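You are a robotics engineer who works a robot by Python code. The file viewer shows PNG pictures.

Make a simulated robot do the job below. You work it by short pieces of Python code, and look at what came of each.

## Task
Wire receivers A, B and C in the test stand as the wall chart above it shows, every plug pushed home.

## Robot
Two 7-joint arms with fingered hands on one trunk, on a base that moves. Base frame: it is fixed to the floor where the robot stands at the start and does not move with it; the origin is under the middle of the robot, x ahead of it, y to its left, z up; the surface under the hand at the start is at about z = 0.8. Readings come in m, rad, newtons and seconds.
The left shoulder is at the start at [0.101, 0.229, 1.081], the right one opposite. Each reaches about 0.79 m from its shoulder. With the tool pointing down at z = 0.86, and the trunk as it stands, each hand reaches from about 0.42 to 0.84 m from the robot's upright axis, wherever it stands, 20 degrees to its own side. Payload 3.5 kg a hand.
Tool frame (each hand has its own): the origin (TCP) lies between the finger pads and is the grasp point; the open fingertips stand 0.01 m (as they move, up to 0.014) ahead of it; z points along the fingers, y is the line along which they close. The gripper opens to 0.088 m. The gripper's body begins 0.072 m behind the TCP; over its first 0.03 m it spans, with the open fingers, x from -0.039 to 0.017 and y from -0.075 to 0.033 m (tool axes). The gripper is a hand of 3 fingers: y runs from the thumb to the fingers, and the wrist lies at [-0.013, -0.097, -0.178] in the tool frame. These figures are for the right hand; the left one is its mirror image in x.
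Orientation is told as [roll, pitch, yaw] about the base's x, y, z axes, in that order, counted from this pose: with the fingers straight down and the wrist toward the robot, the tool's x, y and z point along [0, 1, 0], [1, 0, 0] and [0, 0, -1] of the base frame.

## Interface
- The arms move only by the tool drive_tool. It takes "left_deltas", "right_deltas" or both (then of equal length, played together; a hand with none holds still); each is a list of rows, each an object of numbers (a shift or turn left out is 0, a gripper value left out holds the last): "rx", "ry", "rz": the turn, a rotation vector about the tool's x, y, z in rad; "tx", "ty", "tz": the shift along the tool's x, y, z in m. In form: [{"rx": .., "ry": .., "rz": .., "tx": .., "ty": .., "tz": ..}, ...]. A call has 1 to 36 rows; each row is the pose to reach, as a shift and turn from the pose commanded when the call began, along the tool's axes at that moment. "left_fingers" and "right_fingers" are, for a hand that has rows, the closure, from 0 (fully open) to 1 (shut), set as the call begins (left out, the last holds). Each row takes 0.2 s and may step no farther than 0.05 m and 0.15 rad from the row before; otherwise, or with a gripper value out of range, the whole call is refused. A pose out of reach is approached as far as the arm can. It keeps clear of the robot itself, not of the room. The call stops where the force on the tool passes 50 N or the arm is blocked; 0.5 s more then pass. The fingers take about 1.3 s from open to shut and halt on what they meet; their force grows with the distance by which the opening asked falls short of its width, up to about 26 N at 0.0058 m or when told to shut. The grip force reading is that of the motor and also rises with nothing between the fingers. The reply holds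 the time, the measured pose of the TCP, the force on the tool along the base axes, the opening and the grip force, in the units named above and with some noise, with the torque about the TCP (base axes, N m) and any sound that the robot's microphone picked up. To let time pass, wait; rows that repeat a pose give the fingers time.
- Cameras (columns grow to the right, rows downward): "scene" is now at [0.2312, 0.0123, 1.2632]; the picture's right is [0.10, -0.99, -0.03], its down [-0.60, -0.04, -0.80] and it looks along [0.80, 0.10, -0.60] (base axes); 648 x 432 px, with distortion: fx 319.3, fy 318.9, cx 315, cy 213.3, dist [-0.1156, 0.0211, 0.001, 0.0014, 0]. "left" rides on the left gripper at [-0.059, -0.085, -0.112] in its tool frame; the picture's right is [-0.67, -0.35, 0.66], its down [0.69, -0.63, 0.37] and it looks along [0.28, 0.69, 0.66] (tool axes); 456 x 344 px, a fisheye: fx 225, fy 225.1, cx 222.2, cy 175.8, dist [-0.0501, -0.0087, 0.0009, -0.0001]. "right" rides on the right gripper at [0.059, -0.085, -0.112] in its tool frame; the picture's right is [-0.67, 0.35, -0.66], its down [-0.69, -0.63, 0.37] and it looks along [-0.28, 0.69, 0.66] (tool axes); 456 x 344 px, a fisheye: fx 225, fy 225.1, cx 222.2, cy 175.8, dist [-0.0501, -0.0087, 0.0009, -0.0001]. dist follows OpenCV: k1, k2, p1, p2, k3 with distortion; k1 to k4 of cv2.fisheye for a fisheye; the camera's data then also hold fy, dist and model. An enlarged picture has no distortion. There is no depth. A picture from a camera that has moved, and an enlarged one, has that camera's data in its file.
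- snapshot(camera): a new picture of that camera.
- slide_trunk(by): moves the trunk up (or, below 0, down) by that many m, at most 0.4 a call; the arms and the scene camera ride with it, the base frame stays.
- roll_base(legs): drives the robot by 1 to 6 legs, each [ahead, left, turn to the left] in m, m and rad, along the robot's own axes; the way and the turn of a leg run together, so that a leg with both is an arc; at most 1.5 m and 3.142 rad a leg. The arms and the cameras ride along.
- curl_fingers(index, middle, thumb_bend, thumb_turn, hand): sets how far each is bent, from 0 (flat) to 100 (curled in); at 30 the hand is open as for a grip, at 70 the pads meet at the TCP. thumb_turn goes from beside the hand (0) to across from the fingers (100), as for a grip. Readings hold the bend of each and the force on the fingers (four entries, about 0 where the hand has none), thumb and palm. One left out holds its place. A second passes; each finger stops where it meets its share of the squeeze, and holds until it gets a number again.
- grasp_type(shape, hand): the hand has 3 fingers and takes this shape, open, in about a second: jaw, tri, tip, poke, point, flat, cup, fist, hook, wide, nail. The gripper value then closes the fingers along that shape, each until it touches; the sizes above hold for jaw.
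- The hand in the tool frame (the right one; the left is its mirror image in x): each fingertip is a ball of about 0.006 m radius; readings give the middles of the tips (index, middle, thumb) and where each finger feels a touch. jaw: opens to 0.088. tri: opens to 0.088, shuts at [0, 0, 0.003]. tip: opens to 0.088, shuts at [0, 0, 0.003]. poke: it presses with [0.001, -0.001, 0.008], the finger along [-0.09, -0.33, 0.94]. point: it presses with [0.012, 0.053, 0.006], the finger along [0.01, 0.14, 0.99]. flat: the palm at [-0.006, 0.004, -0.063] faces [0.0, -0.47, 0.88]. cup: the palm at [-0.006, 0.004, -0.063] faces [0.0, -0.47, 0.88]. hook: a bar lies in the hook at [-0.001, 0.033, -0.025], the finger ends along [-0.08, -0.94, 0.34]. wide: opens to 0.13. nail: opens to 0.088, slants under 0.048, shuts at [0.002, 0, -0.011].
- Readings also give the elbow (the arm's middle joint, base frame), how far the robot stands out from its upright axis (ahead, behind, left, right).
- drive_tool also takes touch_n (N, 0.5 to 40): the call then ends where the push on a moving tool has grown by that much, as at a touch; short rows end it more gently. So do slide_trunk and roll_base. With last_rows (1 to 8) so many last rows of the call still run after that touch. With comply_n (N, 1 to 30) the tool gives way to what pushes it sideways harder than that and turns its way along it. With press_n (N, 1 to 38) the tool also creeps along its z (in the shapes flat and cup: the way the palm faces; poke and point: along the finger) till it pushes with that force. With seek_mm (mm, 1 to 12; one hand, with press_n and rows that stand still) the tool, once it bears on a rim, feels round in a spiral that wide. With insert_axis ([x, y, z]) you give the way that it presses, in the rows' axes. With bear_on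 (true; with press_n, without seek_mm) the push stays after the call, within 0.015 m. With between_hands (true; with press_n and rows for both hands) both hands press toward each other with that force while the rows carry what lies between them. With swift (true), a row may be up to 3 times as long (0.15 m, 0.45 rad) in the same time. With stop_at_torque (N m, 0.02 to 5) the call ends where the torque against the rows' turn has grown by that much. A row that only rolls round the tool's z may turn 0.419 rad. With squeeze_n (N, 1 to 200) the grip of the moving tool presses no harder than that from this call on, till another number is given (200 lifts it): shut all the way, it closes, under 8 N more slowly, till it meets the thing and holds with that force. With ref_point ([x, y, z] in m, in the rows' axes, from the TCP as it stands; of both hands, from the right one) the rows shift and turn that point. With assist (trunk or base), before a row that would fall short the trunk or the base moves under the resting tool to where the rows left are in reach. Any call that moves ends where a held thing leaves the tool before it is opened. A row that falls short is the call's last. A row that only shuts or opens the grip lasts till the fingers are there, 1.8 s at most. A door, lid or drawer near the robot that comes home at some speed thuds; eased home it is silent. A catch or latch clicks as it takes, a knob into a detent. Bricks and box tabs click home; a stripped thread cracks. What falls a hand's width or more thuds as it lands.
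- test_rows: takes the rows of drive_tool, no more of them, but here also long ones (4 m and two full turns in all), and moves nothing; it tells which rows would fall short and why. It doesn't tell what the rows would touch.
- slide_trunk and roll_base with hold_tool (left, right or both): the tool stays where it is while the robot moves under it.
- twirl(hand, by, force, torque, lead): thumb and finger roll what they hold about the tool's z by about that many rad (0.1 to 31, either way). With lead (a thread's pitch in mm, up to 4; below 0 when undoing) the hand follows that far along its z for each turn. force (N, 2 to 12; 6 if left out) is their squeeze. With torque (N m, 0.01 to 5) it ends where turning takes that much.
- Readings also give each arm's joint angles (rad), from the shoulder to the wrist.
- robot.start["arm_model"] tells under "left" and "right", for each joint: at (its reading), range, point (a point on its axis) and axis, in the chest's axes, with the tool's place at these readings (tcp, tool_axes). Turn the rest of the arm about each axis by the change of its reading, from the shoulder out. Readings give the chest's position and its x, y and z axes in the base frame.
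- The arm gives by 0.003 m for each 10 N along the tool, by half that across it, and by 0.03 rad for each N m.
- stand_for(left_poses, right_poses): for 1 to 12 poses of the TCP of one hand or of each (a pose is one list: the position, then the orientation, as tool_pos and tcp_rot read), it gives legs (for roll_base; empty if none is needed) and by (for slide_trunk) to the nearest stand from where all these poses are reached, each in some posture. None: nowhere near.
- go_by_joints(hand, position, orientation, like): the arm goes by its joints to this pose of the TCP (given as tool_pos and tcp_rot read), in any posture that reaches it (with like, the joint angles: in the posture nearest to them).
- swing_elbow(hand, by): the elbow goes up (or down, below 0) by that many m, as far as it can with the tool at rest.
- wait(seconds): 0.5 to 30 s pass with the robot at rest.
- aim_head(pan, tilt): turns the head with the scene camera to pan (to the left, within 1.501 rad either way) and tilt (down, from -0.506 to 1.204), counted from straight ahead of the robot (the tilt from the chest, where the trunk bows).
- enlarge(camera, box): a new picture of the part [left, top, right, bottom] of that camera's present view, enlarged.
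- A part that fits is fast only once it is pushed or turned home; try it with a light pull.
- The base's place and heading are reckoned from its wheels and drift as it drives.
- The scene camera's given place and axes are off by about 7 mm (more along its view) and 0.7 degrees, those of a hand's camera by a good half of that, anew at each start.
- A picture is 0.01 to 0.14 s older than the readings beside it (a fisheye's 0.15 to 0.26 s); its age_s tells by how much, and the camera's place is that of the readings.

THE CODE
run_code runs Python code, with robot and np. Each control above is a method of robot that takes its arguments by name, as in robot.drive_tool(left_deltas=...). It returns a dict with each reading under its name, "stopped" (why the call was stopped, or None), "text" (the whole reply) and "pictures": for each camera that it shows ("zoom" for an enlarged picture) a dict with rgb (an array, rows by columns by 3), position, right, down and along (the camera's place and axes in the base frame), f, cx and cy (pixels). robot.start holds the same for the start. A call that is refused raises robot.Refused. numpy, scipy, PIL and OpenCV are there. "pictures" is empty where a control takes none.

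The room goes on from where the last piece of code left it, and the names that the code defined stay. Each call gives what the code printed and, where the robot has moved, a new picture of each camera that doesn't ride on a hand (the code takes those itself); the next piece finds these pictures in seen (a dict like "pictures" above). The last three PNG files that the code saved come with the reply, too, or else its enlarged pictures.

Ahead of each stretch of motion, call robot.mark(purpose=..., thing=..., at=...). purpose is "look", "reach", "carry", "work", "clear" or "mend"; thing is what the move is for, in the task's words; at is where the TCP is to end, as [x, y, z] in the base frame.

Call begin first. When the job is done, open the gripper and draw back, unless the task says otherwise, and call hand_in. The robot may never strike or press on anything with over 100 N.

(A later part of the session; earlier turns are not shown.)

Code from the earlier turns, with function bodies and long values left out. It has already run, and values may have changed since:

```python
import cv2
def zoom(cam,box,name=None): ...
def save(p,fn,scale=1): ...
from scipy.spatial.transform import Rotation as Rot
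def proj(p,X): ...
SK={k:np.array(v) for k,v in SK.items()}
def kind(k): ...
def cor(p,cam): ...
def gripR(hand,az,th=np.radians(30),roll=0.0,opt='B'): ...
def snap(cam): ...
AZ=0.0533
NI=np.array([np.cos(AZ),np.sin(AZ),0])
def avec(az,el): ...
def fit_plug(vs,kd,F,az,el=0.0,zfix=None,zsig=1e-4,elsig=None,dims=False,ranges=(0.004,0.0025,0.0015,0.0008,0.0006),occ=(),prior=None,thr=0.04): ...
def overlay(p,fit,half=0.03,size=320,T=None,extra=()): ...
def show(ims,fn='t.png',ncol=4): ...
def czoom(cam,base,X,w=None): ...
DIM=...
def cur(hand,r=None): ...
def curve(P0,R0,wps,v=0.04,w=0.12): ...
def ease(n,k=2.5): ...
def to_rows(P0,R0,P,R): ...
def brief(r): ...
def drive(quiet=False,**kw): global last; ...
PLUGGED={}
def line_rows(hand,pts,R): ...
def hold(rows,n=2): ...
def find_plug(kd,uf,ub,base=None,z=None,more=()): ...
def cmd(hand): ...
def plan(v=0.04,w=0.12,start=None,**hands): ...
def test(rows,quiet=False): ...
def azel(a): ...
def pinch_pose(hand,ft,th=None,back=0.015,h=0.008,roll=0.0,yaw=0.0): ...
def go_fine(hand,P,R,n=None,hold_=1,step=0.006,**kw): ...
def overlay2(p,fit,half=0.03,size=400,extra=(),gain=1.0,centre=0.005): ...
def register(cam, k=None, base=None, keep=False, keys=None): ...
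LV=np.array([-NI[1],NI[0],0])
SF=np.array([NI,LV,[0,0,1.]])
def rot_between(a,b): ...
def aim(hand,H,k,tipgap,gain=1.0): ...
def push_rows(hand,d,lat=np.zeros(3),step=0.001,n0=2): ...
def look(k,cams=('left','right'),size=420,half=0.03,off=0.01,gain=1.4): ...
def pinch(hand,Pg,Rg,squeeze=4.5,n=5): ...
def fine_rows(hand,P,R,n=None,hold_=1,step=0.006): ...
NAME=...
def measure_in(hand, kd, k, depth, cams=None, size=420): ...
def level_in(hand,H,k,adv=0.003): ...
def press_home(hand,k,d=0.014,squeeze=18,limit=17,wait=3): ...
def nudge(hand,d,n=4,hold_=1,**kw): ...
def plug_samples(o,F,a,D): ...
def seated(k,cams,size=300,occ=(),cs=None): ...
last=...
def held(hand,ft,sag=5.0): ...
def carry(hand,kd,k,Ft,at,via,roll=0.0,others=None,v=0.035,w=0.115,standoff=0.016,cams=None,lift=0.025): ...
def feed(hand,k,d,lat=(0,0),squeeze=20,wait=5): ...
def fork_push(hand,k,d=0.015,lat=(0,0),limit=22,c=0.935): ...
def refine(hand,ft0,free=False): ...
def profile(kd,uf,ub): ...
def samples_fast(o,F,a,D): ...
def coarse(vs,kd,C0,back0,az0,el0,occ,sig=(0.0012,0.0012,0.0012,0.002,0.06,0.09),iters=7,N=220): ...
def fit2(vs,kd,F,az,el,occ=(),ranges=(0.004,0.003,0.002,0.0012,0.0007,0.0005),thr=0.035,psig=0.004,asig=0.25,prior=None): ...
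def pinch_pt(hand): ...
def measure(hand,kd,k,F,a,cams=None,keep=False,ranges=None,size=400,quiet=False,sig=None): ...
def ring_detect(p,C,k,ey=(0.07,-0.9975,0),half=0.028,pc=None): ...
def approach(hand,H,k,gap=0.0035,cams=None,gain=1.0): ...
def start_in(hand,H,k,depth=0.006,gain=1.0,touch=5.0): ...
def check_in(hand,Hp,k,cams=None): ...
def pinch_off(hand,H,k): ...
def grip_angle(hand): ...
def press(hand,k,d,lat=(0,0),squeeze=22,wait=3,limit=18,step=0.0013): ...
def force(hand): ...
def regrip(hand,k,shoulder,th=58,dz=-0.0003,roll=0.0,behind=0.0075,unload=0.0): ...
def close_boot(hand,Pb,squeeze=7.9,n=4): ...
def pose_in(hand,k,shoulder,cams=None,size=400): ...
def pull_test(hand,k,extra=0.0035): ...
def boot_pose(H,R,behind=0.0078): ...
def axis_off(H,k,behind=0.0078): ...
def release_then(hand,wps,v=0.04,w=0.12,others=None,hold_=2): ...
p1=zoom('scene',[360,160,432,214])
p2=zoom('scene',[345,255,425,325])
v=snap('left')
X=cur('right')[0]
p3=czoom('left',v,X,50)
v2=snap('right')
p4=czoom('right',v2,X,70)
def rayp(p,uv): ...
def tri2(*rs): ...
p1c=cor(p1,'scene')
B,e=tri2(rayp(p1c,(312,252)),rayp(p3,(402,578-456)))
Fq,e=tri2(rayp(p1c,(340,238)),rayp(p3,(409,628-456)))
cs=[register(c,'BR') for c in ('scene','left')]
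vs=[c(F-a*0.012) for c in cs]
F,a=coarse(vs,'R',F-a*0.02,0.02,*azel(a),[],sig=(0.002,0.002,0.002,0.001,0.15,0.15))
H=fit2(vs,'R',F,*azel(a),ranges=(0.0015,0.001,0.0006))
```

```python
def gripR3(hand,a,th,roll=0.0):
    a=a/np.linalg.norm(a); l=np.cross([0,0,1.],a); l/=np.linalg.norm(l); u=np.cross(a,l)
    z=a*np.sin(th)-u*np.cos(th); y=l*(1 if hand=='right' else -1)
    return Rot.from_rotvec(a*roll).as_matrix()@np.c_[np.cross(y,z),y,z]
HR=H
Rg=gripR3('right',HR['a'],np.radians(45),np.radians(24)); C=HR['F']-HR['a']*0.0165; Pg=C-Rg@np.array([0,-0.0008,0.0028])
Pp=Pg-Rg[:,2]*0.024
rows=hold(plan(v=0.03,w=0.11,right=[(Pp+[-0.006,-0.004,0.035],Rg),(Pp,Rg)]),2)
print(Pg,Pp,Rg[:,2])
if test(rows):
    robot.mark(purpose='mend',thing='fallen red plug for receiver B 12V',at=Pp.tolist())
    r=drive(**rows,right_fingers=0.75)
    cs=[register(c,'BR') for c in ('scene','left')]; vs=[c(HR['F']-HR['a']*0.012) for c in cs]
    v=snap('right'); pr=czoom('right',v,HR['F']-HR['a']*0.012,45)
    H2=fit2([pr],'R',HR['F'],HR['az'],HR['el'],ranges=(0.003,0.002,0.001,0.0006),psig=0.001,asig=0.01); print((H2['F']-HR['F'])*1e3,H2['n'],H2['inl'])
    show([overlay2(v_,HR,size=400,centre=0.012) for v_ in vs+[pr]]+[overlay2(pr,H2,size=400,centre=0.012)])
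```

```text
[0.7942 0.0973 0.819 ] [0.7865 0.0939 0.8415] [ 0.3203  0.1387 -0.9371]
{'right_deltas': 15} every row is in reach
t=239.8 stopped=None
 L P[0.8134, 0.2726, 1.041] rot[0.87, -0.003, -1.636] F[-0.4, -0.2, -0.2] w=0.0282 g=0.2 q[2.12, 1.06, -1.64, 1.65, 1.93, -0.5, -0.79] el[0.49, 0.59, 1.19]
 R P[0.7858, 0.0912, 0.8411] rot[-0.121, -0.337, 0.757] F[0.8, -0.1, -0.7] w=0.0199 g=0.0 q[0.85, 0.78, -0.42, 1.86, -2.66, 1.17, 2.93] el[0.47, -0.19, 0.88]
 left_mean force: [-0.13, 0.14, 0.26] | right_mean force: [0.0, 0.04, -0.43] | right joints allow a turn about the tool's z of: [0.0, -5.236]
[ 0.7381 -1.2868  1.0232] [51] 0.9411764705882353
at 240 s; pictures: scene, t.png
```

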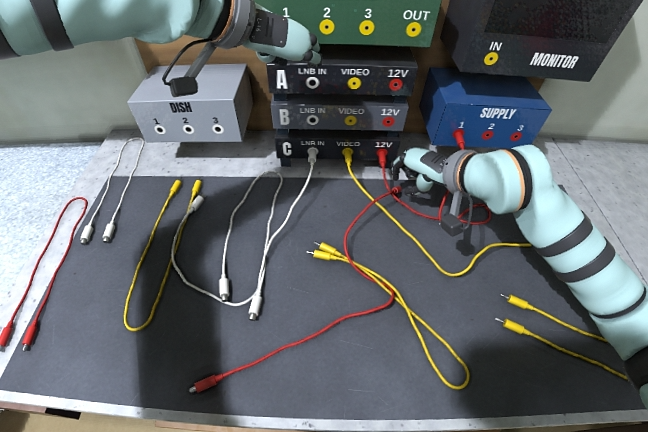

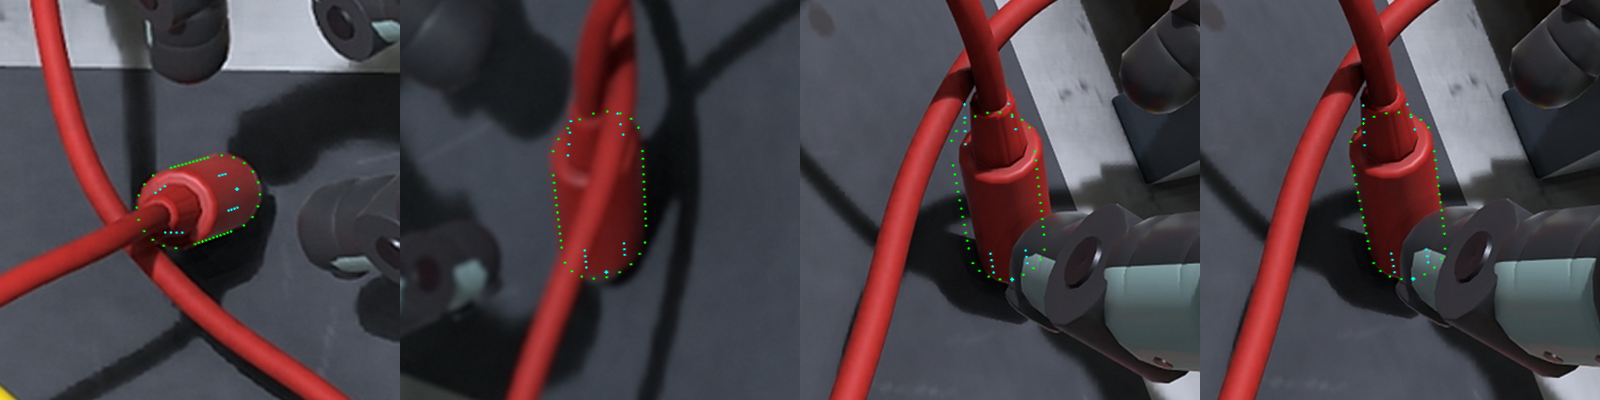

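```python
Rg=gripR3('right',HR['a'],np.radians(45),np.radians(21)); C=H2['F']-HR['a']*0.0165; Pg=C-Rg@np.array([0,-0.0008,0.0028])
P0,R0=cur('right')
fn,_=curve(P0,R0,[(Pg-Rg[:,2]*0.012,Rg),(Pg,Rg)]); Ps,Rs=fn(ease(6,1.6)[0])
rows={'right_deltas':line_rows('right',list(Ps)+[Ps[-1]],list(Rs)+[Rs[-1]])}
if test(rows):
    r=drive(**rows,touch_n=3.0); print('err tool',np.round(Rg.T@(cur('right')[0]-Pg)*1e3,1),r['right_finger forces'])
    cs=[register(c,'BR') for c in ('scene','left')]; vs=[c(HR['F']-HR['a']*0.012) for c in cs]
    v=snap('right'); pr=czoom('right',v,HR['F']-HR['a']*0.012,45)
    P,R=cur('right'); tp=[P+R@np.array(t) for t in np.array(last['right_fingertips'])[[0,2]]]
    show([overlay2(v_,h_,size=400,centre=0.012,extra=tp) for v_,h_ in zip(vs+[pr],[HR,HR,H2])])
```

```text
{'right_deltas': 7} every row is in reach
t=241.6 stopped=None
 L P[0.8133, 0.2727, 1.0409] rot[0.87, -0.003, -1.636] F[0.4, 0.9, -0.1] w=0.0282 g=0.1 q[2.12, 1.06, -1.64, 1.65, 1.93, -0.5, -0.79] el[0.49, 0.59, 1.19]
 R P[0.7971, 0.099, 0.8203] rot[-0.126, -0.3, 0.792] F[-1.1, -0.4, -0.4] w=0.0199 g=0.1 q[0.88, 0.74, -0.46, 1.77, -2.63, 1.14, 2.86] el[0.48, -0.18, 0.88]
 right joints allow a turn about the tool's z of: [0.175, -5.236]
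err tool [0.7 3.5 0.7] [0.1, 0.0, 0.1, 0.0, 0.0, 0.0]
at 242 s; pictures: scene, t.png
```

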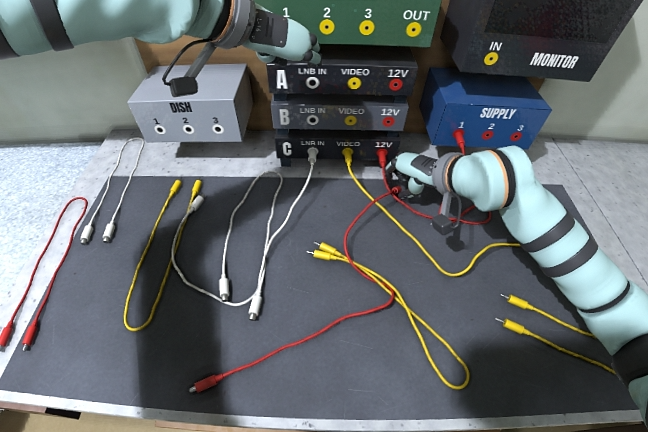

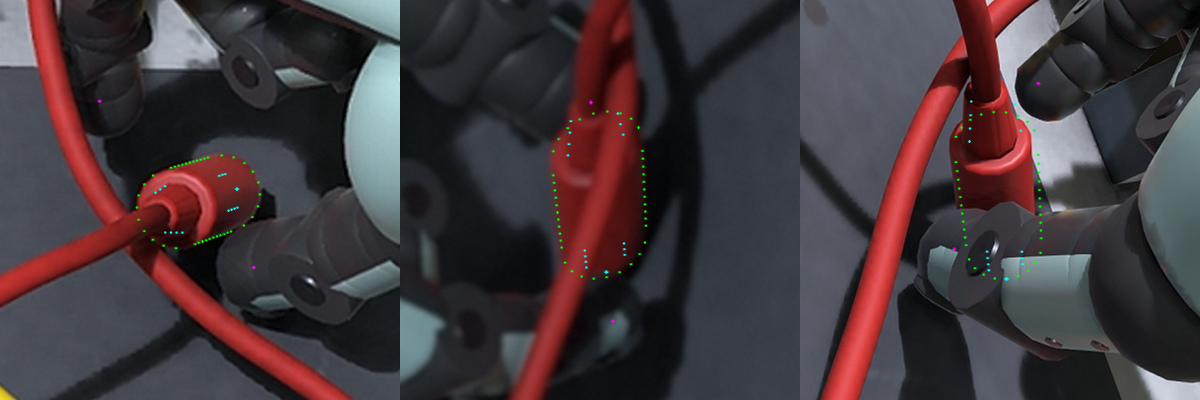

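```python
def pinch_depth(hand,at):
    tp=np.array(last[hand+'_fingertips']); tc=last.get(hand+'_touch')
    dn=np.array([-np.sign(at[0])*at[2],0,abs(at[0])]); dn/=np.linalg.norm(dn)
    if not tc or tc[0] is None or tc[2] is None: return None
    o=[np.array(tc[i])-tp[i] for i in (0,2)]
    return [round(float(np.degrees(np.arctan2(v@dn,abs(v[1])))),0) for v in o]
P0,R0=cur('right'); Fm=(HR['F']+H2['F'])/2
C=Fm-HR['a']*0.0165; Pg=C-R0@np.array([0,-0.0008,0.0028]); d=Pg-P0; print(R0.T@d*1e3)
r=drive(quiet=True,right_deltas=line_rows('right',[P0+d*0.6]+[P0+d]*5,R0),right_fingers=1.0,squeeze_n=4.5)
print('err tool',np.round(R0.T@(cur('right')[0]-Pg)*1e3,1),r['right_finger forces'],r['right_fingertips'],r.get('right_touch'),r['right_contact_force'])
at=R0.T@HR['a']; print(at,pinch_depth('right',at))
cs=[register(c,'BR') for c in ('scene','left')]; vs=[c(HR['F']-HR['a']*0.012) for c in cs]
v=snap('right'); pr=czoom('right',v,HR['F']-HR['a']*0.012,45)
P,R=cur('right'); tp=[P+R@np.array(t) for t in np.array(last['right_fingertips'])[[0,2]]]
show([overlay2(v_,h_,size=400,centre=0.012,extra=tp) for v_,h_ in zip(vs+[pr],[HR,HR,H2])])
```

```text
[ 0.0907 -3.4589 -0.2226]
err tool [ 0.3  0.2 -1. ] [4.8, 0.0, 0.0, 0.1, 4.7, 0.0] [[-0.0003, 0.0084, 0.0038], [-0.0065, -0.0028, -0.0447], [-0.0002, -0.0097, 0.0032]] [[-0.0003, 0.0058, 0.0036], None, [0.0016, -0.0066, 0.0028]] [0.3, 0.2, 0.5]
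[-0.7101 -0.0037  0.7041] [-3.0, 18.0]
at 243 s; pictures: scene, t.png
```

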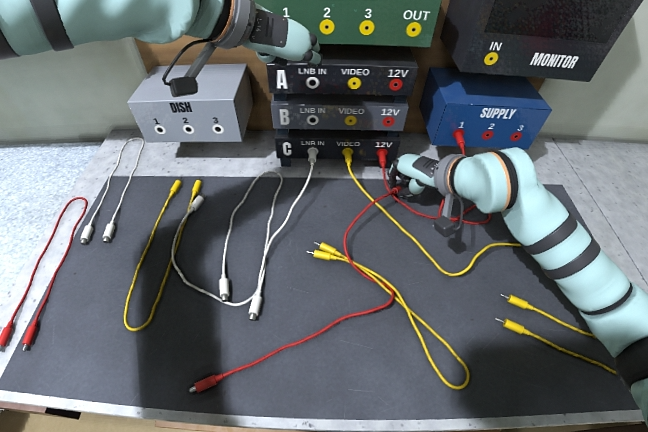

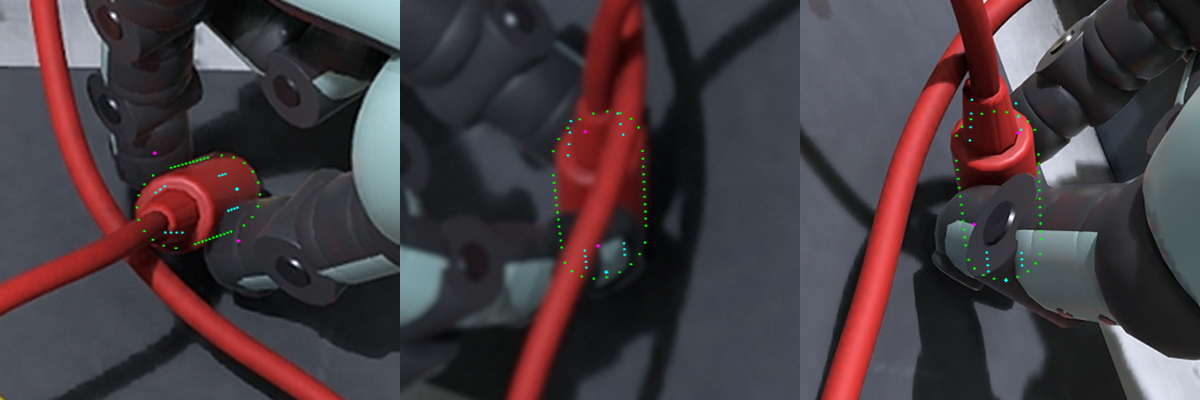

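```python
Ft,at=held('right',dict(F=Fm,a=HR['a']),sag=6)
P0,R0=cur('right')
via=[(P0+[-0.012,-0.002,0.028],R0),(np.array([0.775,0.112,0.895]),gripR('right',np.radians(-8),np.radians(30),np.radians(6)))]
H=carry('right','R','BR',Ft,at,via,lift=0,standoff=0.012)
if H: print(pinch_depth('right',cur('right')[1].T@H['a'])); show(H['ims'])
```

```text
pinch 16.7 mm behind the shoulder, tilt 39
t=246.2 stopped=None
 L P[0.8133, 0.2729, 1.041] rot[0.87, -0.003, -1.636] F[0.1, -0.2, -0.1] w=0.0282 g=0.1 q[2.12, 1.06, -1.64, 1.65, 1.93, -0.49, -0.79] el[0.49, 0.59, 1.19]
 R P[0.818, 0.1247, 0.9224] rot[-0.676, -0.001, 1.618] F[-0.3, 0.1, -0.7] w=0.0058 g=4.2 q[1.25, 0.88, -0.65, 1.67, -2.19, 1.19, 1.91] el[0.53, -0.19, 0.99]
 left_mean force: [0.08, 0.14, 0.3] | right_mean force: [-0.23, -0.08, -0.19] | right_touch: [[0.0008, 0.0056, 0.0041], -, [0.0011, -0.0061, 0.0032]] | right joints allow a turn about the tool's z of: [0.698, -2.269]
[[0.0003, 0.0095, 0.0043], [-0.0073, -0.0032, -0.0456], [-0.0002, -0.0097, 0.0032]] [4.8, 0.0, 0.1, 0.0, 4.5, 0.0]
left[BR BV AR AV BL AL MI] d=[-1.7 -0.3  1.1] res=0.6 right[BR AR BL] d=[-0.2 -0.3 -0.7] res=0.4
shoulder [-20.65   0.56  -0.47] tip [-11.16   0.25  -0.09] yaw,pitch [-1.9  2.3] [43, 23] 0.92 sd [0.07 0.15 0.09] [0.4 0.2]
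[2.0, 12.0]
at 246 s; pictures: scene, t.png
```

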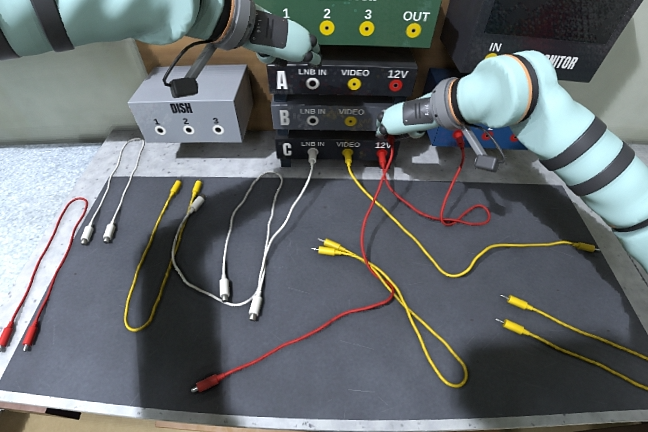

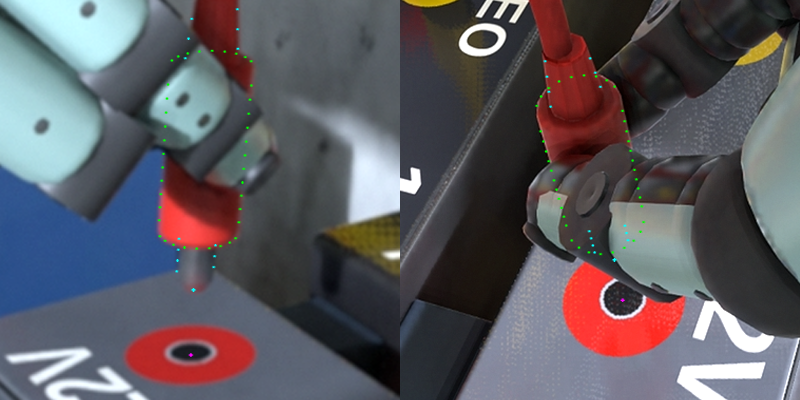

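```python
def tip_of(H,k): return SF@(H['F']+H['a']*DIM[H['kd']]['Lp']-SK[k])*1e3
H=approach('right',H,'BR',gap=0.003,gain=0.7); ims=H['ims']; t=tip_of(H,'BR')
if not last['stopped'] and np.hypot(t[1],t[2])<2.0 and sum(H['n'])>40:
    Hp=start_in('right',H,'BR',depth=0.0065)
    H=check_in('right',Hp,'BR'); ims=ims+H['ims']; print(pinch_depth('right',cur('right')[1].T@H['a']))
show(ims)
```

```text
approach err [-1.  -1.1 -0.1] None [ 1.28  0.87 -0.66  1.6  -2.13  1.21  1.83] [5.3, 0.0, 0.0, 0.0, 5.2, 0.0]
left[BR BV AR AV BL AL MI] d=[-1.5 -0.1  1.3] res=0.8 right[AR BL] d=[-0.2 -0.2 -0.3] res=0.1
shoulder [-12.71   0.14  -0.07] tip [-3.23  0.57  0.24] yaw,pitch [2.6 1.9] [46, 22] 0.96 sd [0.08 0.16 0.09] [0.4 0.2]
start_in moved [8.  1.8 1.3] wanted [9.7 0.6 0.6] None F [-5.   0.4 -0.9] [4.9, 0.1, 0.1, 0.0, 5.3, 0.0] None
shoulder [-6.8   0.1  -0.73] tip [ 2.66 -0.68 -0.47] yaw,pitch [-4.7  1.6] [41, 26] 0.94 sd [0.08 0.15 0.09] [0.4 0.2]
[22.0, 8.0]
at 250 s; pictures: scene, t.png
```

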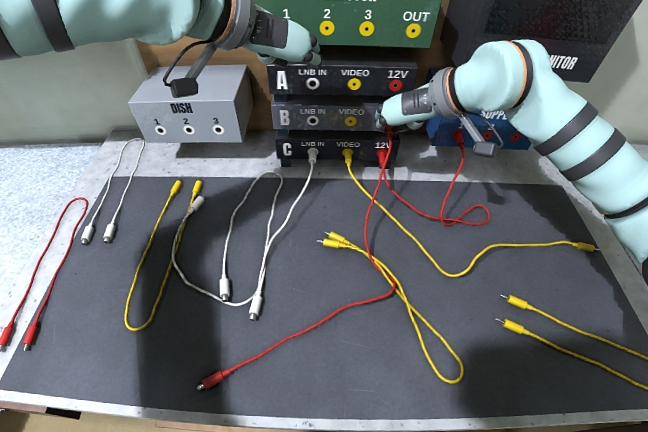

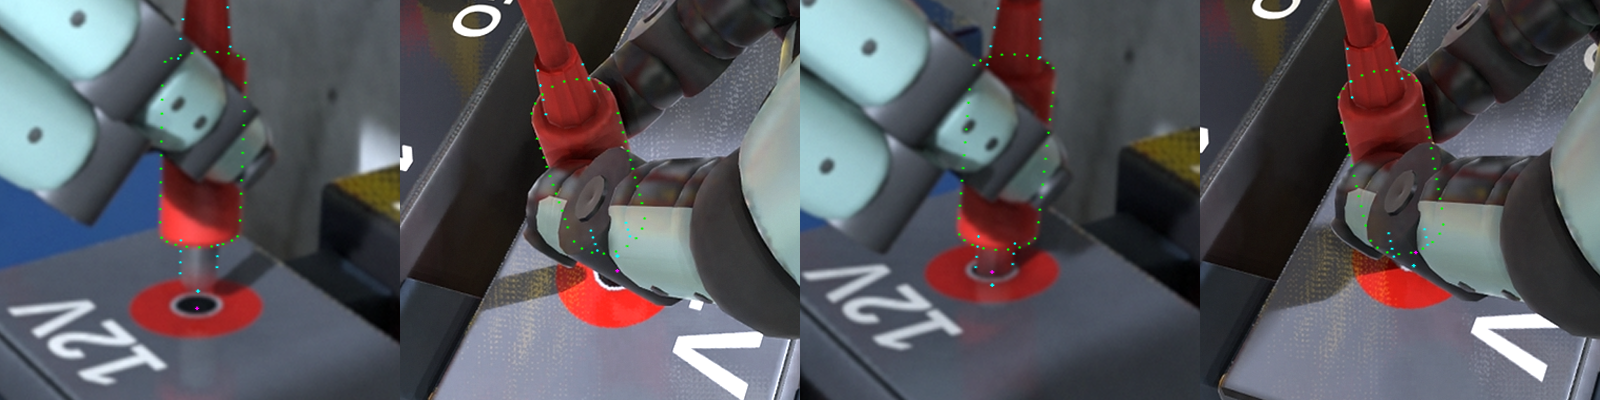

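```python
lat=pinch_off('right',H,'BR'); print(lat)
s=feed('right','BR',0.005,lat=(lat[0],lat[1]),squeeze=12,wait=2)
H=pose_in('right','BR',-0.004); print(pinch_depth('right',cur('right')[1].T@H['a'])); show(H['ims'])
```

```text
(np.float64(-0.0012887161746413145), np.float64(0.0011345530645612278))
feed moved [ 3.7 -1.8  2.2] | None | F [-8.7  0.5  0.5] g 11.9 [11.6, 0.0, 0.1, 0.0, 11.7, 0.1] [[0.0006, 0.008, 0.0026], [-0.0068, -0.0018, -0.0488], [0.0014, -0.0094, 0.0028]] [[0.0018, 0.0056, 0.0037], None, [0.0016, -0.0052, 0.0032]] []
shoulder [-5.21  0.64  0.38] tip [4.29 0.43 0.21] yaw,pitch [-1.3 -1. ] [43, 30] 0.97 sd [0.08 0.13 0.08] [0.3 0.2]
[34.0, 6.0]
at 252 s; pictures: scene, t.png
```

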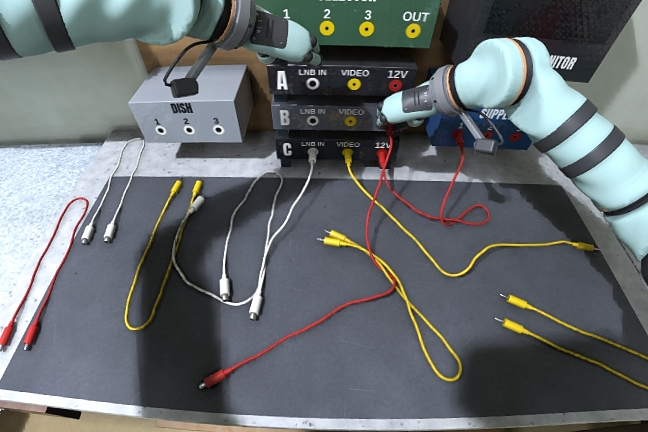

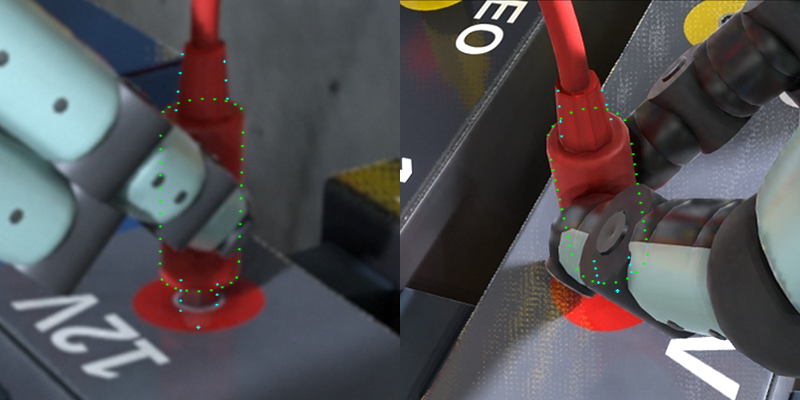

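```python
s=press('right','BR',0.0075,lat=(0,-0.0008),squeeze=20,wait=1,limit=12)
H=pose_in('right','BR',-0.002); print(pinch_depth('right',cur('right')[1].T@H['a'])); show(H['ims'])
```

```text
press moved [ 7.6 -0.6  2.1] | None | F [-6.6  0.2  7.2] [6.1, 0.0, 0.0, 0.0, 8.5, 0.1] [[0.0015, 0.0052, 0.0027], [-0.0079, -0.002, -0.0433], [0.0, -0.0038, 0.0017]] [0.7, 3.1] None
shoulder [-5.11  0.02 -0.92] tip [4.25 0.17 0.73] yaw,pitch [ 0.9 10. ] [58, 44] 0.93 sd [0.08 0.06 0.05] [0.2 0.2]
[14.0, 62.0]
at 254 s; pictures: scene, t.png
```

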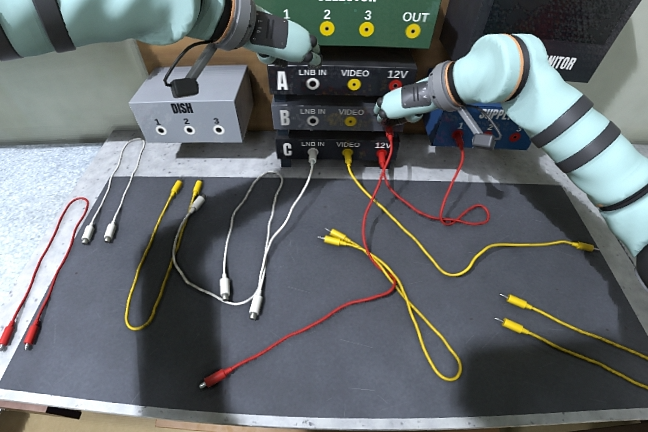

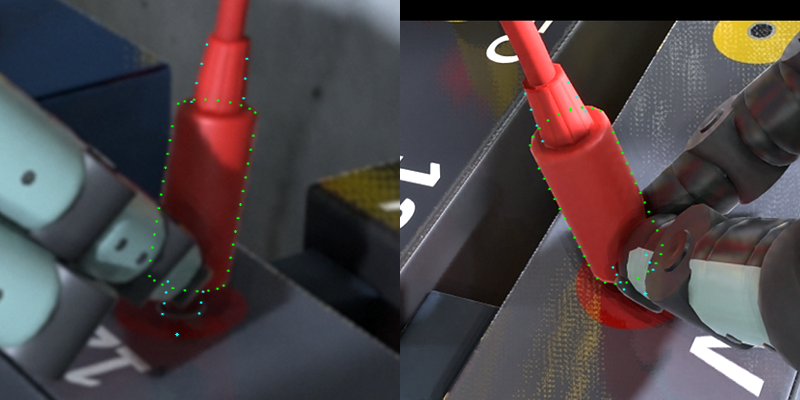

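```python
def regrip2(hand,k,shoulder,th=58,dz=-0.0003,dy=0.0,roll=0.0,behind=0.0075,first=(0,0,0),fingers=None):
    kd=kind(k); Pc,Rc=cmd(hand); P0,R0=cur(hand); tz=np.array([0,0,0.003])
    Rb=gripR(hand,AZ,np.radians(th),roll); C=SK[k]+NI*(shoulder-DIM[kd]['L']-behind)+[0,0,dz]+LV*dy
    Pb=C-Rb@tz; C0=P0+R0@tz+SF.T@np.array(first)
    dv=Rot.from_matrix(Rb@Rc.T).as_rotvec(); n=max(4,int(np.ceil(np.linalg.norm(dv)/0.09))+1)
    P=[(C0-Rc@tz+Pc)/2,C0-Rc@tz]; R=[Rc]*2
    for f in ease(n,1.6)[0]:
        Rf=Rot.from_rotvec(dv*f).as_matrix()@Rc; P.append(C0+(C-C0)*f-Rf@tz); R.append(Rf)
    rows={hand+'_deltas':to_rows(Pc,Rc,P+[P[-1]]*2,R+[R[-1]]*2)}
    if not test(rows,quiet=True): return None
    robot.mark(purpose='work',thing='press the plug home in '+NAME[k],at=Pb.tolist())
    r=drive(quiet=True,**rows,**{hand+'_fingers':fingers or (0.72 if kd=='W' else 0.76)})
    print('regrip err',np.round(SF@(cur(hand)[0]-Pb)*1e3,1),r['stopped'],np.round(r[hand+'_joint angles'],2),r[hand+'_finger forces'])
    return Pb
Pb=regrip2('right','BR',-0.005,dz=-0.004,first=(-0.003,0,0.0005))
H=pose_in('right','BR',-0.005); show(H['ims'])
```

```text
regrip err [-1.3 -0.1  0.1] None [ 1.06  0.88 -0.59  1.87 -2.47  0.94  2.  ] [0.0, 0.1, 0.0, 0.1, 0.0, 0.1]
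shoulder [-5.49  0.16 -0.88] tip [3.93 0.35 0.35] yaw,pitch [1.2 7.4] [68, 10] 0.96 sd [0.11 0.21 0.13] [0.5 0.3]
at 256 s; pictures: scene, t.png
```

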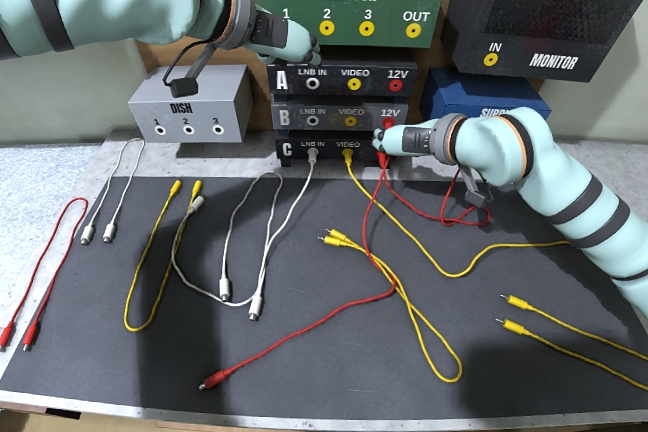

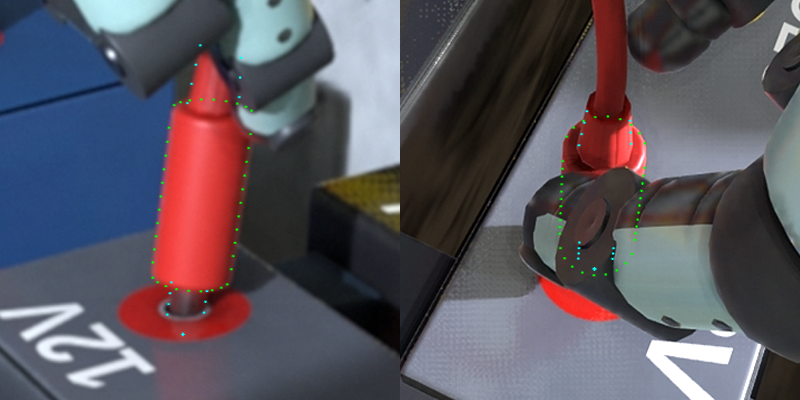

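```python
Pb=boot_pose(H,cur('right')[1]); close_boot('right',Pb,squeeze=7.9)
lat=axis_off(H,'BR'); print(lat)
s=press('right','BR',0.007,lat=(lat[0],lat[1]+0.001),squeeze=22,wait=0)
H=pose_in('right','BR',-0.004); show(H['ims'])
```

```text
boot err [-0.9  1.   0.4] F [-1.6 -0.2  0.5] [7.6, 0.0, 0.0, 0.0, 7.8, 0.0] [[0.0009, 0.006, 0.0036], [-0.0075, -0.0025, -0.0477], [0.0005, -0.0069, 0.0025]] [-0.0, -1.0]
(np.float64(0.0005161928434792684), np.float64(0.005174634081639096))
press moved [ 6.3 -0.4  6.6] | None | F [-10.4   0.2  -0.8] [21.3, 0.0, 0.0, 0.0, 21.4, 0.1] [[0.0013, 0.0069, 0.0028], [-0.0069, -0.0028, -0.0489], [0.0012, -0.0056, 0.002]] [0.6, -0.4] snap
shoulder [-1.14  0.15  0.38] tip [ 8.27 -0.89 -0.31] yaw,pitch [-6.3 -4.2] [53, 15] 0.97 sd [0.1  0.11 0.06] [1.1 0.6]
at 260 s; pictures: scene, t.png
```

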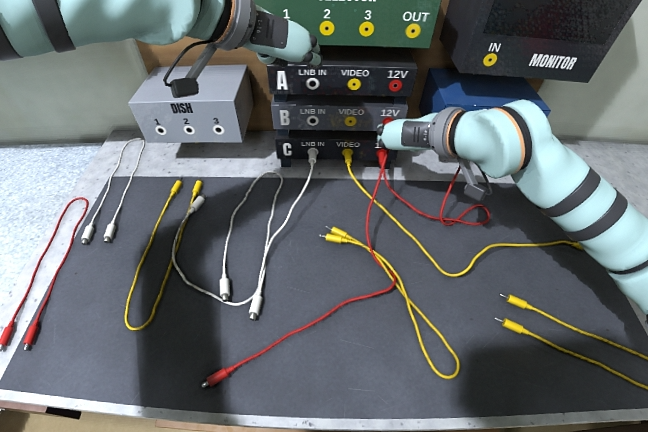

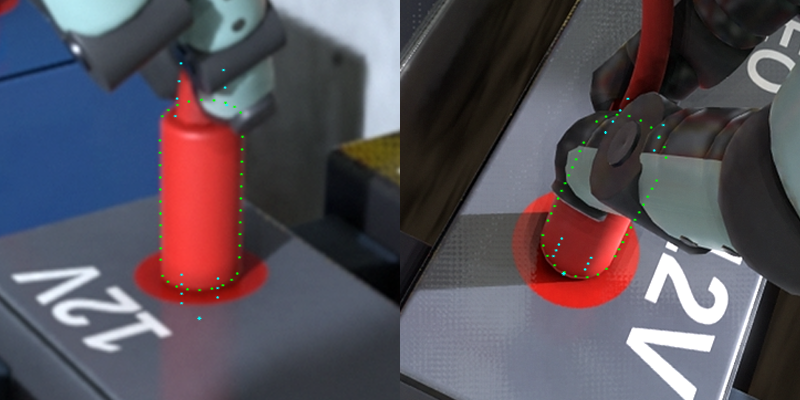

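```python
lat=axis_off(H,'BR'); print(lat)
nudge('right',[0.002,lat[0]*0.8,lat[1]*0.6],n=3)
H=pose_in('right','BR',-0.0005); show(H['ims']); print(grip_angle('right'))
```

```text
(np.float64(-0.0037964924045394543), np.float64(-0.002804849124250386))
moved [ 1.2 -0.9 -1.7] | None | F [-10.7   0.4  -0.8] [22.2, 0.0, 0.1, 0.0, 21.3, 0.0] [[0.0013, 0.0069, 0.0028], [-0.0069, -0.0028, -0.0489], [0.0012, -0.0056, 0.002]] []
shoulder [-0.91 -0.02  0.38] tip [ 8.57 -0.45 -0.04] yaw,pitch [-2.6 -2.5] [55, 12] 0.96 sd [0.12 0.14 0.07] [1.8 1. ]
[0.1, -0.3]
at 261 s; pictures: scene, t.png
```

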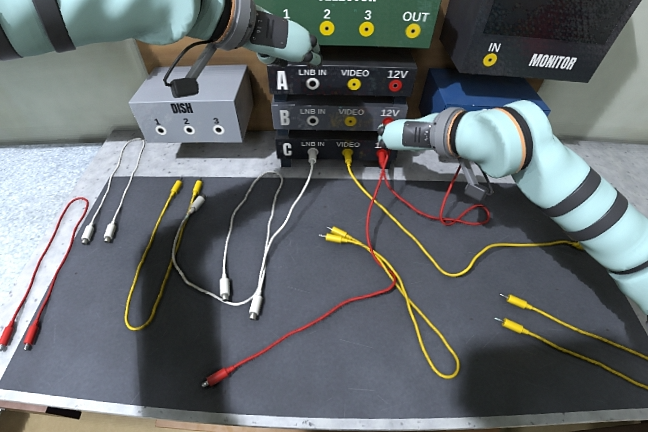

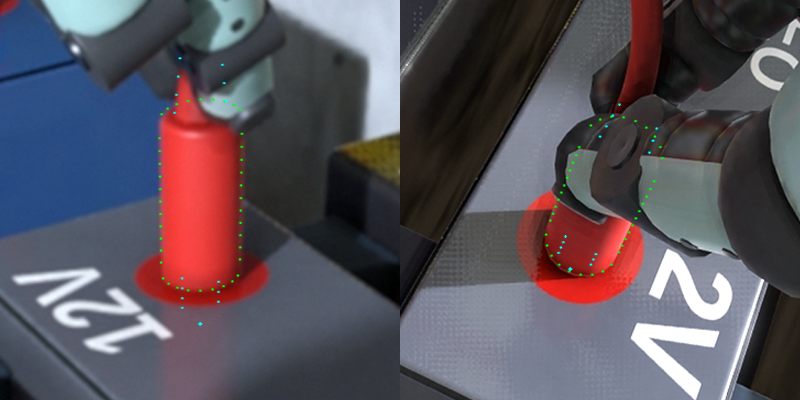

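```python
nudge('right',[0.002,-0.0008,-0.0004],n=2)
H=pose_in('right','BR',-0.0005); show(H['ims']); print(grip_angle('right'))
```

```text
moved [ 0.3 -0.   0.3] | None | F [-12.7   0.2  -2.8] [22.6, 0.0, 0.0, 0.0, 21.6, 0.0] [[0.0013, 0.0069, 0.0028], [-0.0069, -0.0028, -0.0489], [0.0012, -0.0056, 0.002]] []
shoulder [-0.67  0.06  0.31] tip [ 8.82 -0.09 -0.06] yaw,pitch [-0.9 -2.2] [51, 13] 1.0 sd [0.13 0.14 0.07] [1.8 1. ]
[-0.2, 0.7]
at 262 s; pictures: scene, t.png
```

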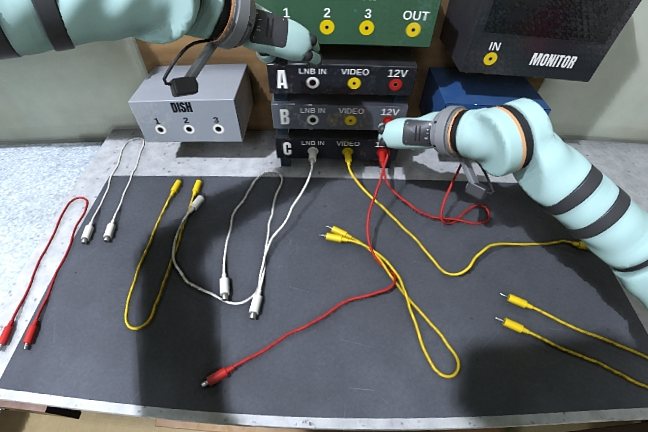

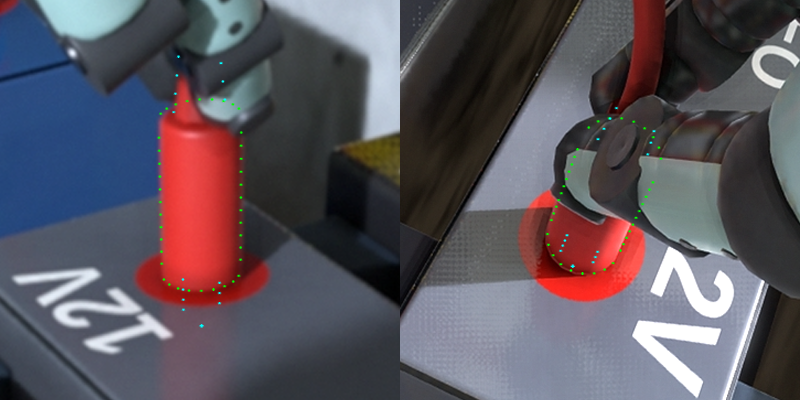

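```python
PLUGGED['BR']='R2a'
b=snap('scene'); ft=find_plug('R',(207,382),(223,373),b)
Pg,Rg=pinch_pose('right',ft,th=np.radians(32),back=0.0165)
wps=[(np.array([0.765,0.125,0.955]),gripR('right',np.radians(12),np.radians(50))),
     (np.array([0.60,0.23,0.93]),gripR('right',np.radians(75),np.radians(38))),
     (Pg+[0,0,0.035],Rg)]
rows=release_then('right',wps,hold_=0)
print(Pg)
if test(rows) and ft['inl']>0.75:
    robot.mark(purpose='reach',thing='red plug for SUPPLY 2',at=(Pg+[0,0,0.035]).tolist())
    r=drive(**rows,right_fingers=0.72)
    last=robot.grasp_type(shape='nail',hand='right'); brief(last); print(last['right_fingertips'])
    ims=[ft['im']]+seated('BR',['left','scene'])+seated('CR',['left','scene']); show(ims,ncol=5)
```

```text
R F [0.4501 0.3556 0.8062] az 126.6 [55] 0.85
[0.4609 0.341  0.8102]
{'right_deltas': 25} every row is in reach
t=267.8 stopped=None
 L P[0.8141, 0.2758, 1.0404] rot[0.871, -0.005, -1.635] F[0.3, 0.2, 0.1] w=0.0282 g=0.1 q[2.12, 1.06, -1.64, 1.65, 1.93, -0.5, -0.78] el[0.49, 0.59, 1.19]
 R P[0.4605, 0.3396, 0.846] rot[-0.56, -0.005, -2.504] F[-0.8, 0.4, 0.7] w=0.0241 g=0.0 q[1.65, 0.22, -1.25, 1.48, -1.56, 1.9, 0.19] el[0.57, 0.04, 1.0]
 right joints allow a turn about the tool's z of: [2.618, -2.967]
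t=268.7 stopped=None
 L P[0.8142, 0.2758, 1.0404] rot[0.871, -0.005, -1.635] F[0.0, 0.6, -0.1] w=0.0282 g=0.1 q[2.12, 1.06, -1.64, 1.65, 1.93, -0.5, -0.78] el[0.49, 0.59, 1.19]
 R P[0.4606, 0.3397, 0.8458] rot[-0.56, -0.005, -2.504] F[0.2, -0.3, 0.7] w=0.0831 g=0.1 q[1.65, 0.22, -1.25, 1.48, -1.56, 1.9, 0.19] el[0.57, 0.04, 1.0]
[[-0.0009, 0.0488, 0.003], [-0.007, -0.0032, -0.0397], [0.0005, -0.0503, 0.0005]]
BR shoulder [-0.11 -0.06  0.13] tip [ 9.39 -0.01 -0.02] yaw,pitch [ 0.3 -0.9] [46, 38] 0.93 sd [0.12 0.11 0.09] [0.3 0.3]
CR shoulder [-0.38  0.4   0.32] tip [ 9.09 -0.13  0.84] yaw,pitch [-3.2  3.1] [48, 42] 0.82 sd [0.13 0.09 0.12] [0.3 0.4]
at 269 s; pictures: scene, t.png
```

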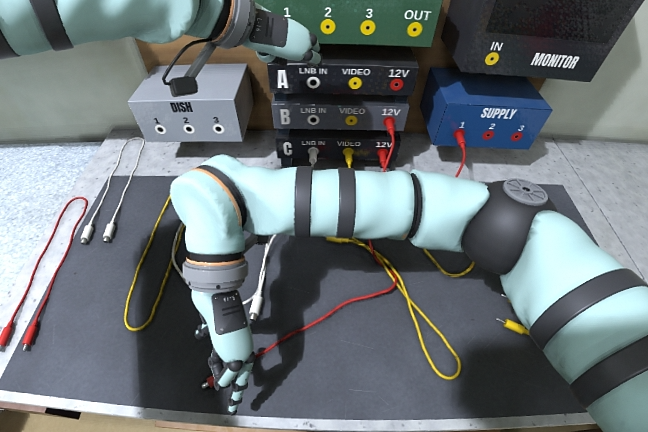

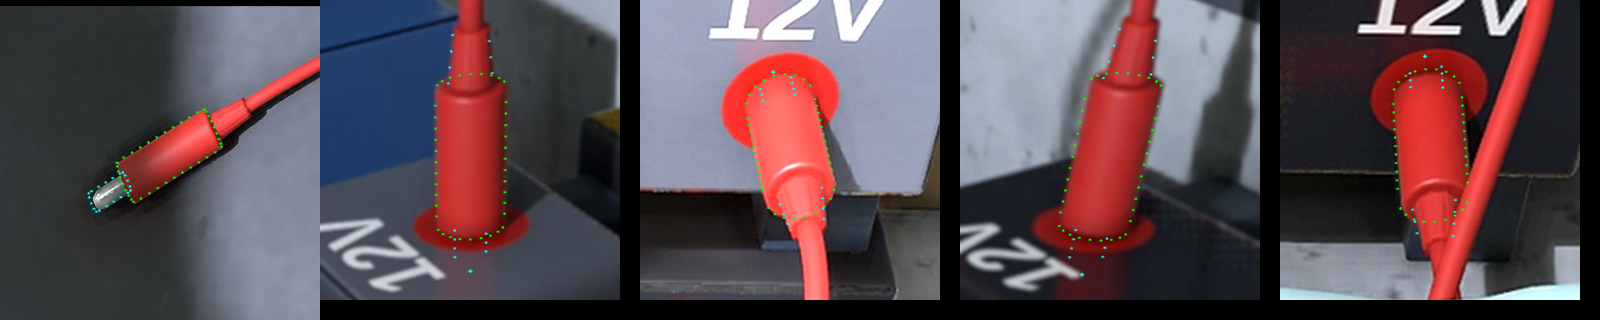

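```python
P0,R0=cur('right')
r=go_fine('right',Pg+[0,0,0.018],Rg,n=5,hold_=2,right_fingers=0.72); print(r['right_fingertips'],r['right_bend'])
ft2,ims=refine('right',ft)
P,R=cur('right'); tp=[P+R@np.array(t) for t in np.array(last['right_fingertips'])[[0,2]]]
v=snap('right'); pr=czoom('right',v,(tp[0]+tp[1])/2,80); bs=snap('scene'); ps=czoom('scene',bs,(tp[0]+tp[1])/2,70)
def dots(p,pts,g=1.8):
    im=np.ascontiguousarray(np.clip(p['rgb']*g,0,255).astype(np.uint8))
    for u in proj(p,np.array(pts)): cv2.circle(im,tuple(int(round(x)) for x in u),2,(255,0,255),-1)
    return im
show([dots(pr,tp),dots(ps,tp)]+ims[1:])
```

```text
t=270.6 stopped=None
 L P[0.8142, 0.2758, 1.0404] rot[0.871, -0.005, -1.635] F[-0.2, -0.5, 0.2] w=0.0282 g=0.0 q[2.12, 1.06, -1.64, 1.65, 1.93, -0.5, -0.78] el[0.49, 0.59, 1.19]
 R P[0.4626, 0.3419, 0.8268] rot[-0.553, 0.001, -2.504] F[0.1, -0.1, 0.4] w=0.0259 g=4.9 q[1.63, 0.21, -1.28, 1.46, -1.58, 1.88, 0.18] el[0.57, 0.05, 1.0]
 left_mean force: [0.03, -0.2, -0.16] | right_mean force: [-0.1, -0.12, 0.04] | right joints allow a turn about the tool's z of: [2.618, -2.793]
[[0.0019, 0.0174, -0.0107], [-0.007, -0.0032, -0.0397], [0.0007, -0.0208, -0.0126]] [71.0, 93.0, 50.0, 100.0]
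hand cam: dF [ 5.  -1.1  4.3] daz 0.7 [53] 0.98
at 271 s; pictures: scene, t.png
```

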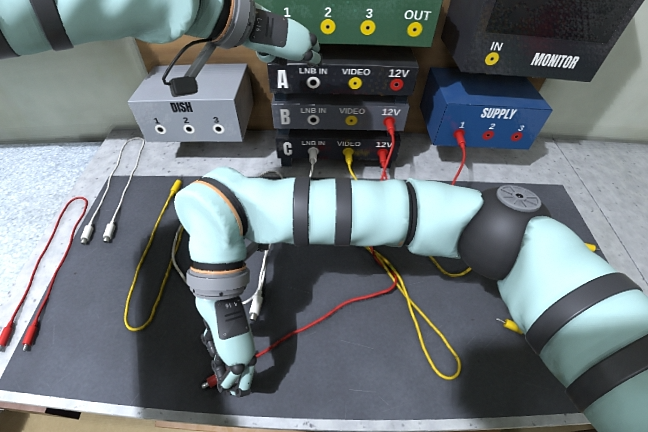

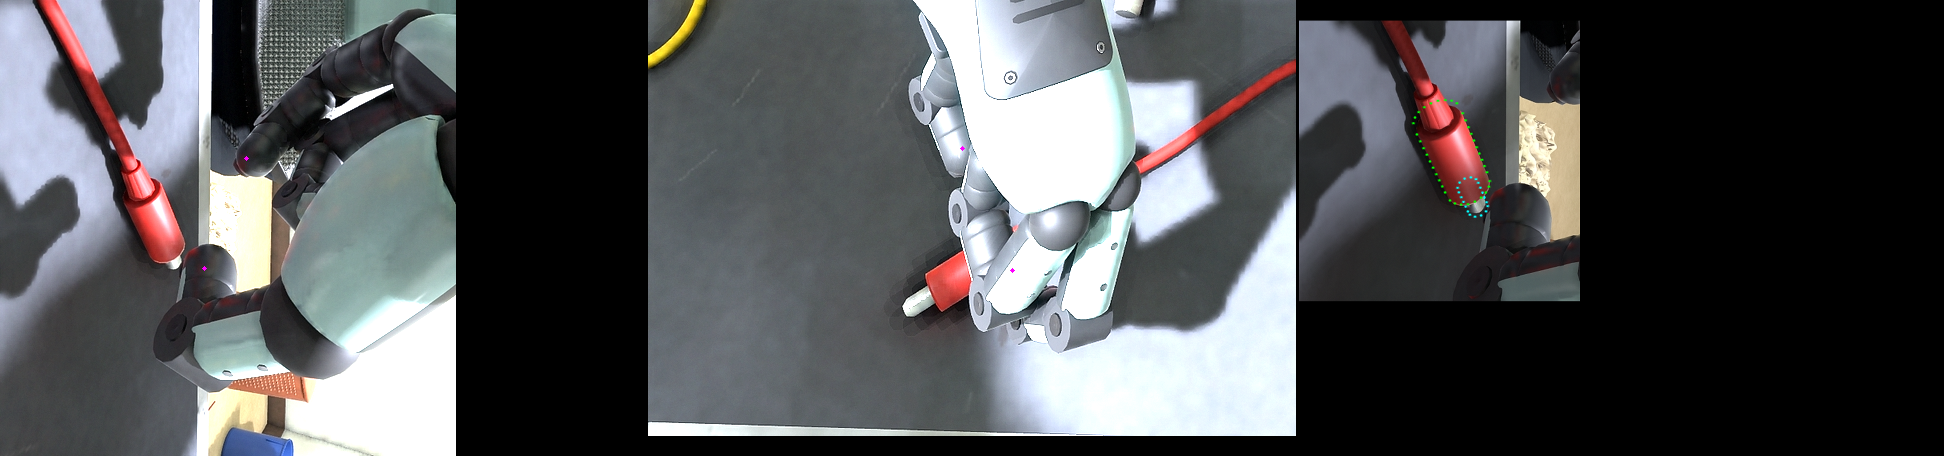

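```python
def refine(hand,ft0,zsig=0.0005):
    v=snap(hand); p=czoom(hand,v,ft0['F']-0.012*ft0['a'],45)
    ft=fit_plug([p],ft0['kd'],ft0['F'],ft0['az'],zfix=ft0['F'][2],zsig=zsig,elsig=0.003,ranges=(0.005,0.004,0.003,0.002,0.001,0.0006)); print('hand cam: dF',np.round((ft['F']-ft0['F'])*1e3,1),'daz %.1f'%np.degrees(ft['az']-ft0['az']),ft['n'],round(ft['inl'],2))
    return ft,[ft0['im'],overlay(p,ft,half=0.04,size=320)]
ft2,ims=refine('right',ft,0.0003)
def nail_pose(hand,ft,th,back=0.0165,h=0.008,roll=0.0,yaw=0.0):
    s=1 if hand=='right' else -1
    R=gripR(hand,ft['az']+yaw,th,roll); C=ft['F']-avec(ft['az'],0)*back; C[2]=0.7995+h
    return C-R@np.array([0.0015*s,-0.001,-0.0115]),R
Pg,Rg=nail_pose('right',ft2,np.radians(32),roll=np.radians(2)); print(Pg)
P0,R0=cur('right'); top=Pg+[0,0,0.004]
fn,_=curve(P0,R0,[(np.r_[Pg[:2],(P0[2]+top[2])/2],Rg),(top,Rg)]); P,R=fn(np.linspace(0,1,7)[1:])
zs=np.arange(0.003,-0.0051,-0.001); P=list(P)+[Pg+[0,0,z] for z in zs]; R=list(R)+[Rg]*len(zs)
r=drive(quiet=True,right_deltas=line_rows('right',P,R),touch_n=2.5,right_fingers=0.75)
print(r['stopped'],(cur('right')[0]-Pg)*1e3,r['right_contact_force'],r['right_fingertips'],r['right_finger forces'],r.get('right_touch'))
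P,R=cur('right'); tp=[P+R@np.array(t) for t in np.array(last['right_fingertips'])[[0,2]]]; print(tp)
v=snap('right'); pr=czoom('right',v,(tp[0]+tp[1])/2,60); bs=snap('scene'); ps=czoom('scene',bs,(tp[0]+tp[1])/2,70)
show([dots(pr,tp),dots(ps,tp)])
```

```text
hand cam: dF [-1.5  1.5  0.6] daz 1.1 [57] 0.61
[0.4531 0.349  0.7986]
stopped in row 12 (right hand): the force on the tool changed by as much as was asked; the commanded pose now lies on the row's line, as far along as the tool got [-0.4733 -0.2404  1.6173] [0.3, -1.7, 1.8] [[0.0019, 0.0174, -0.0107], [-0.007, -0.0032, -0.0397], [0.0016, -0.0173, -0.0116]] [0.0, 0.1, 0.1, 0.0, 0.9, 0.0] [None, None, [0.0052, -0.0138, -0.0051]]
[array([0.4435, 0.3326, 0.8088]), array([0.4711, 0.3536, 0.8087])]
at 274 s; pictures: scene, t.png
```

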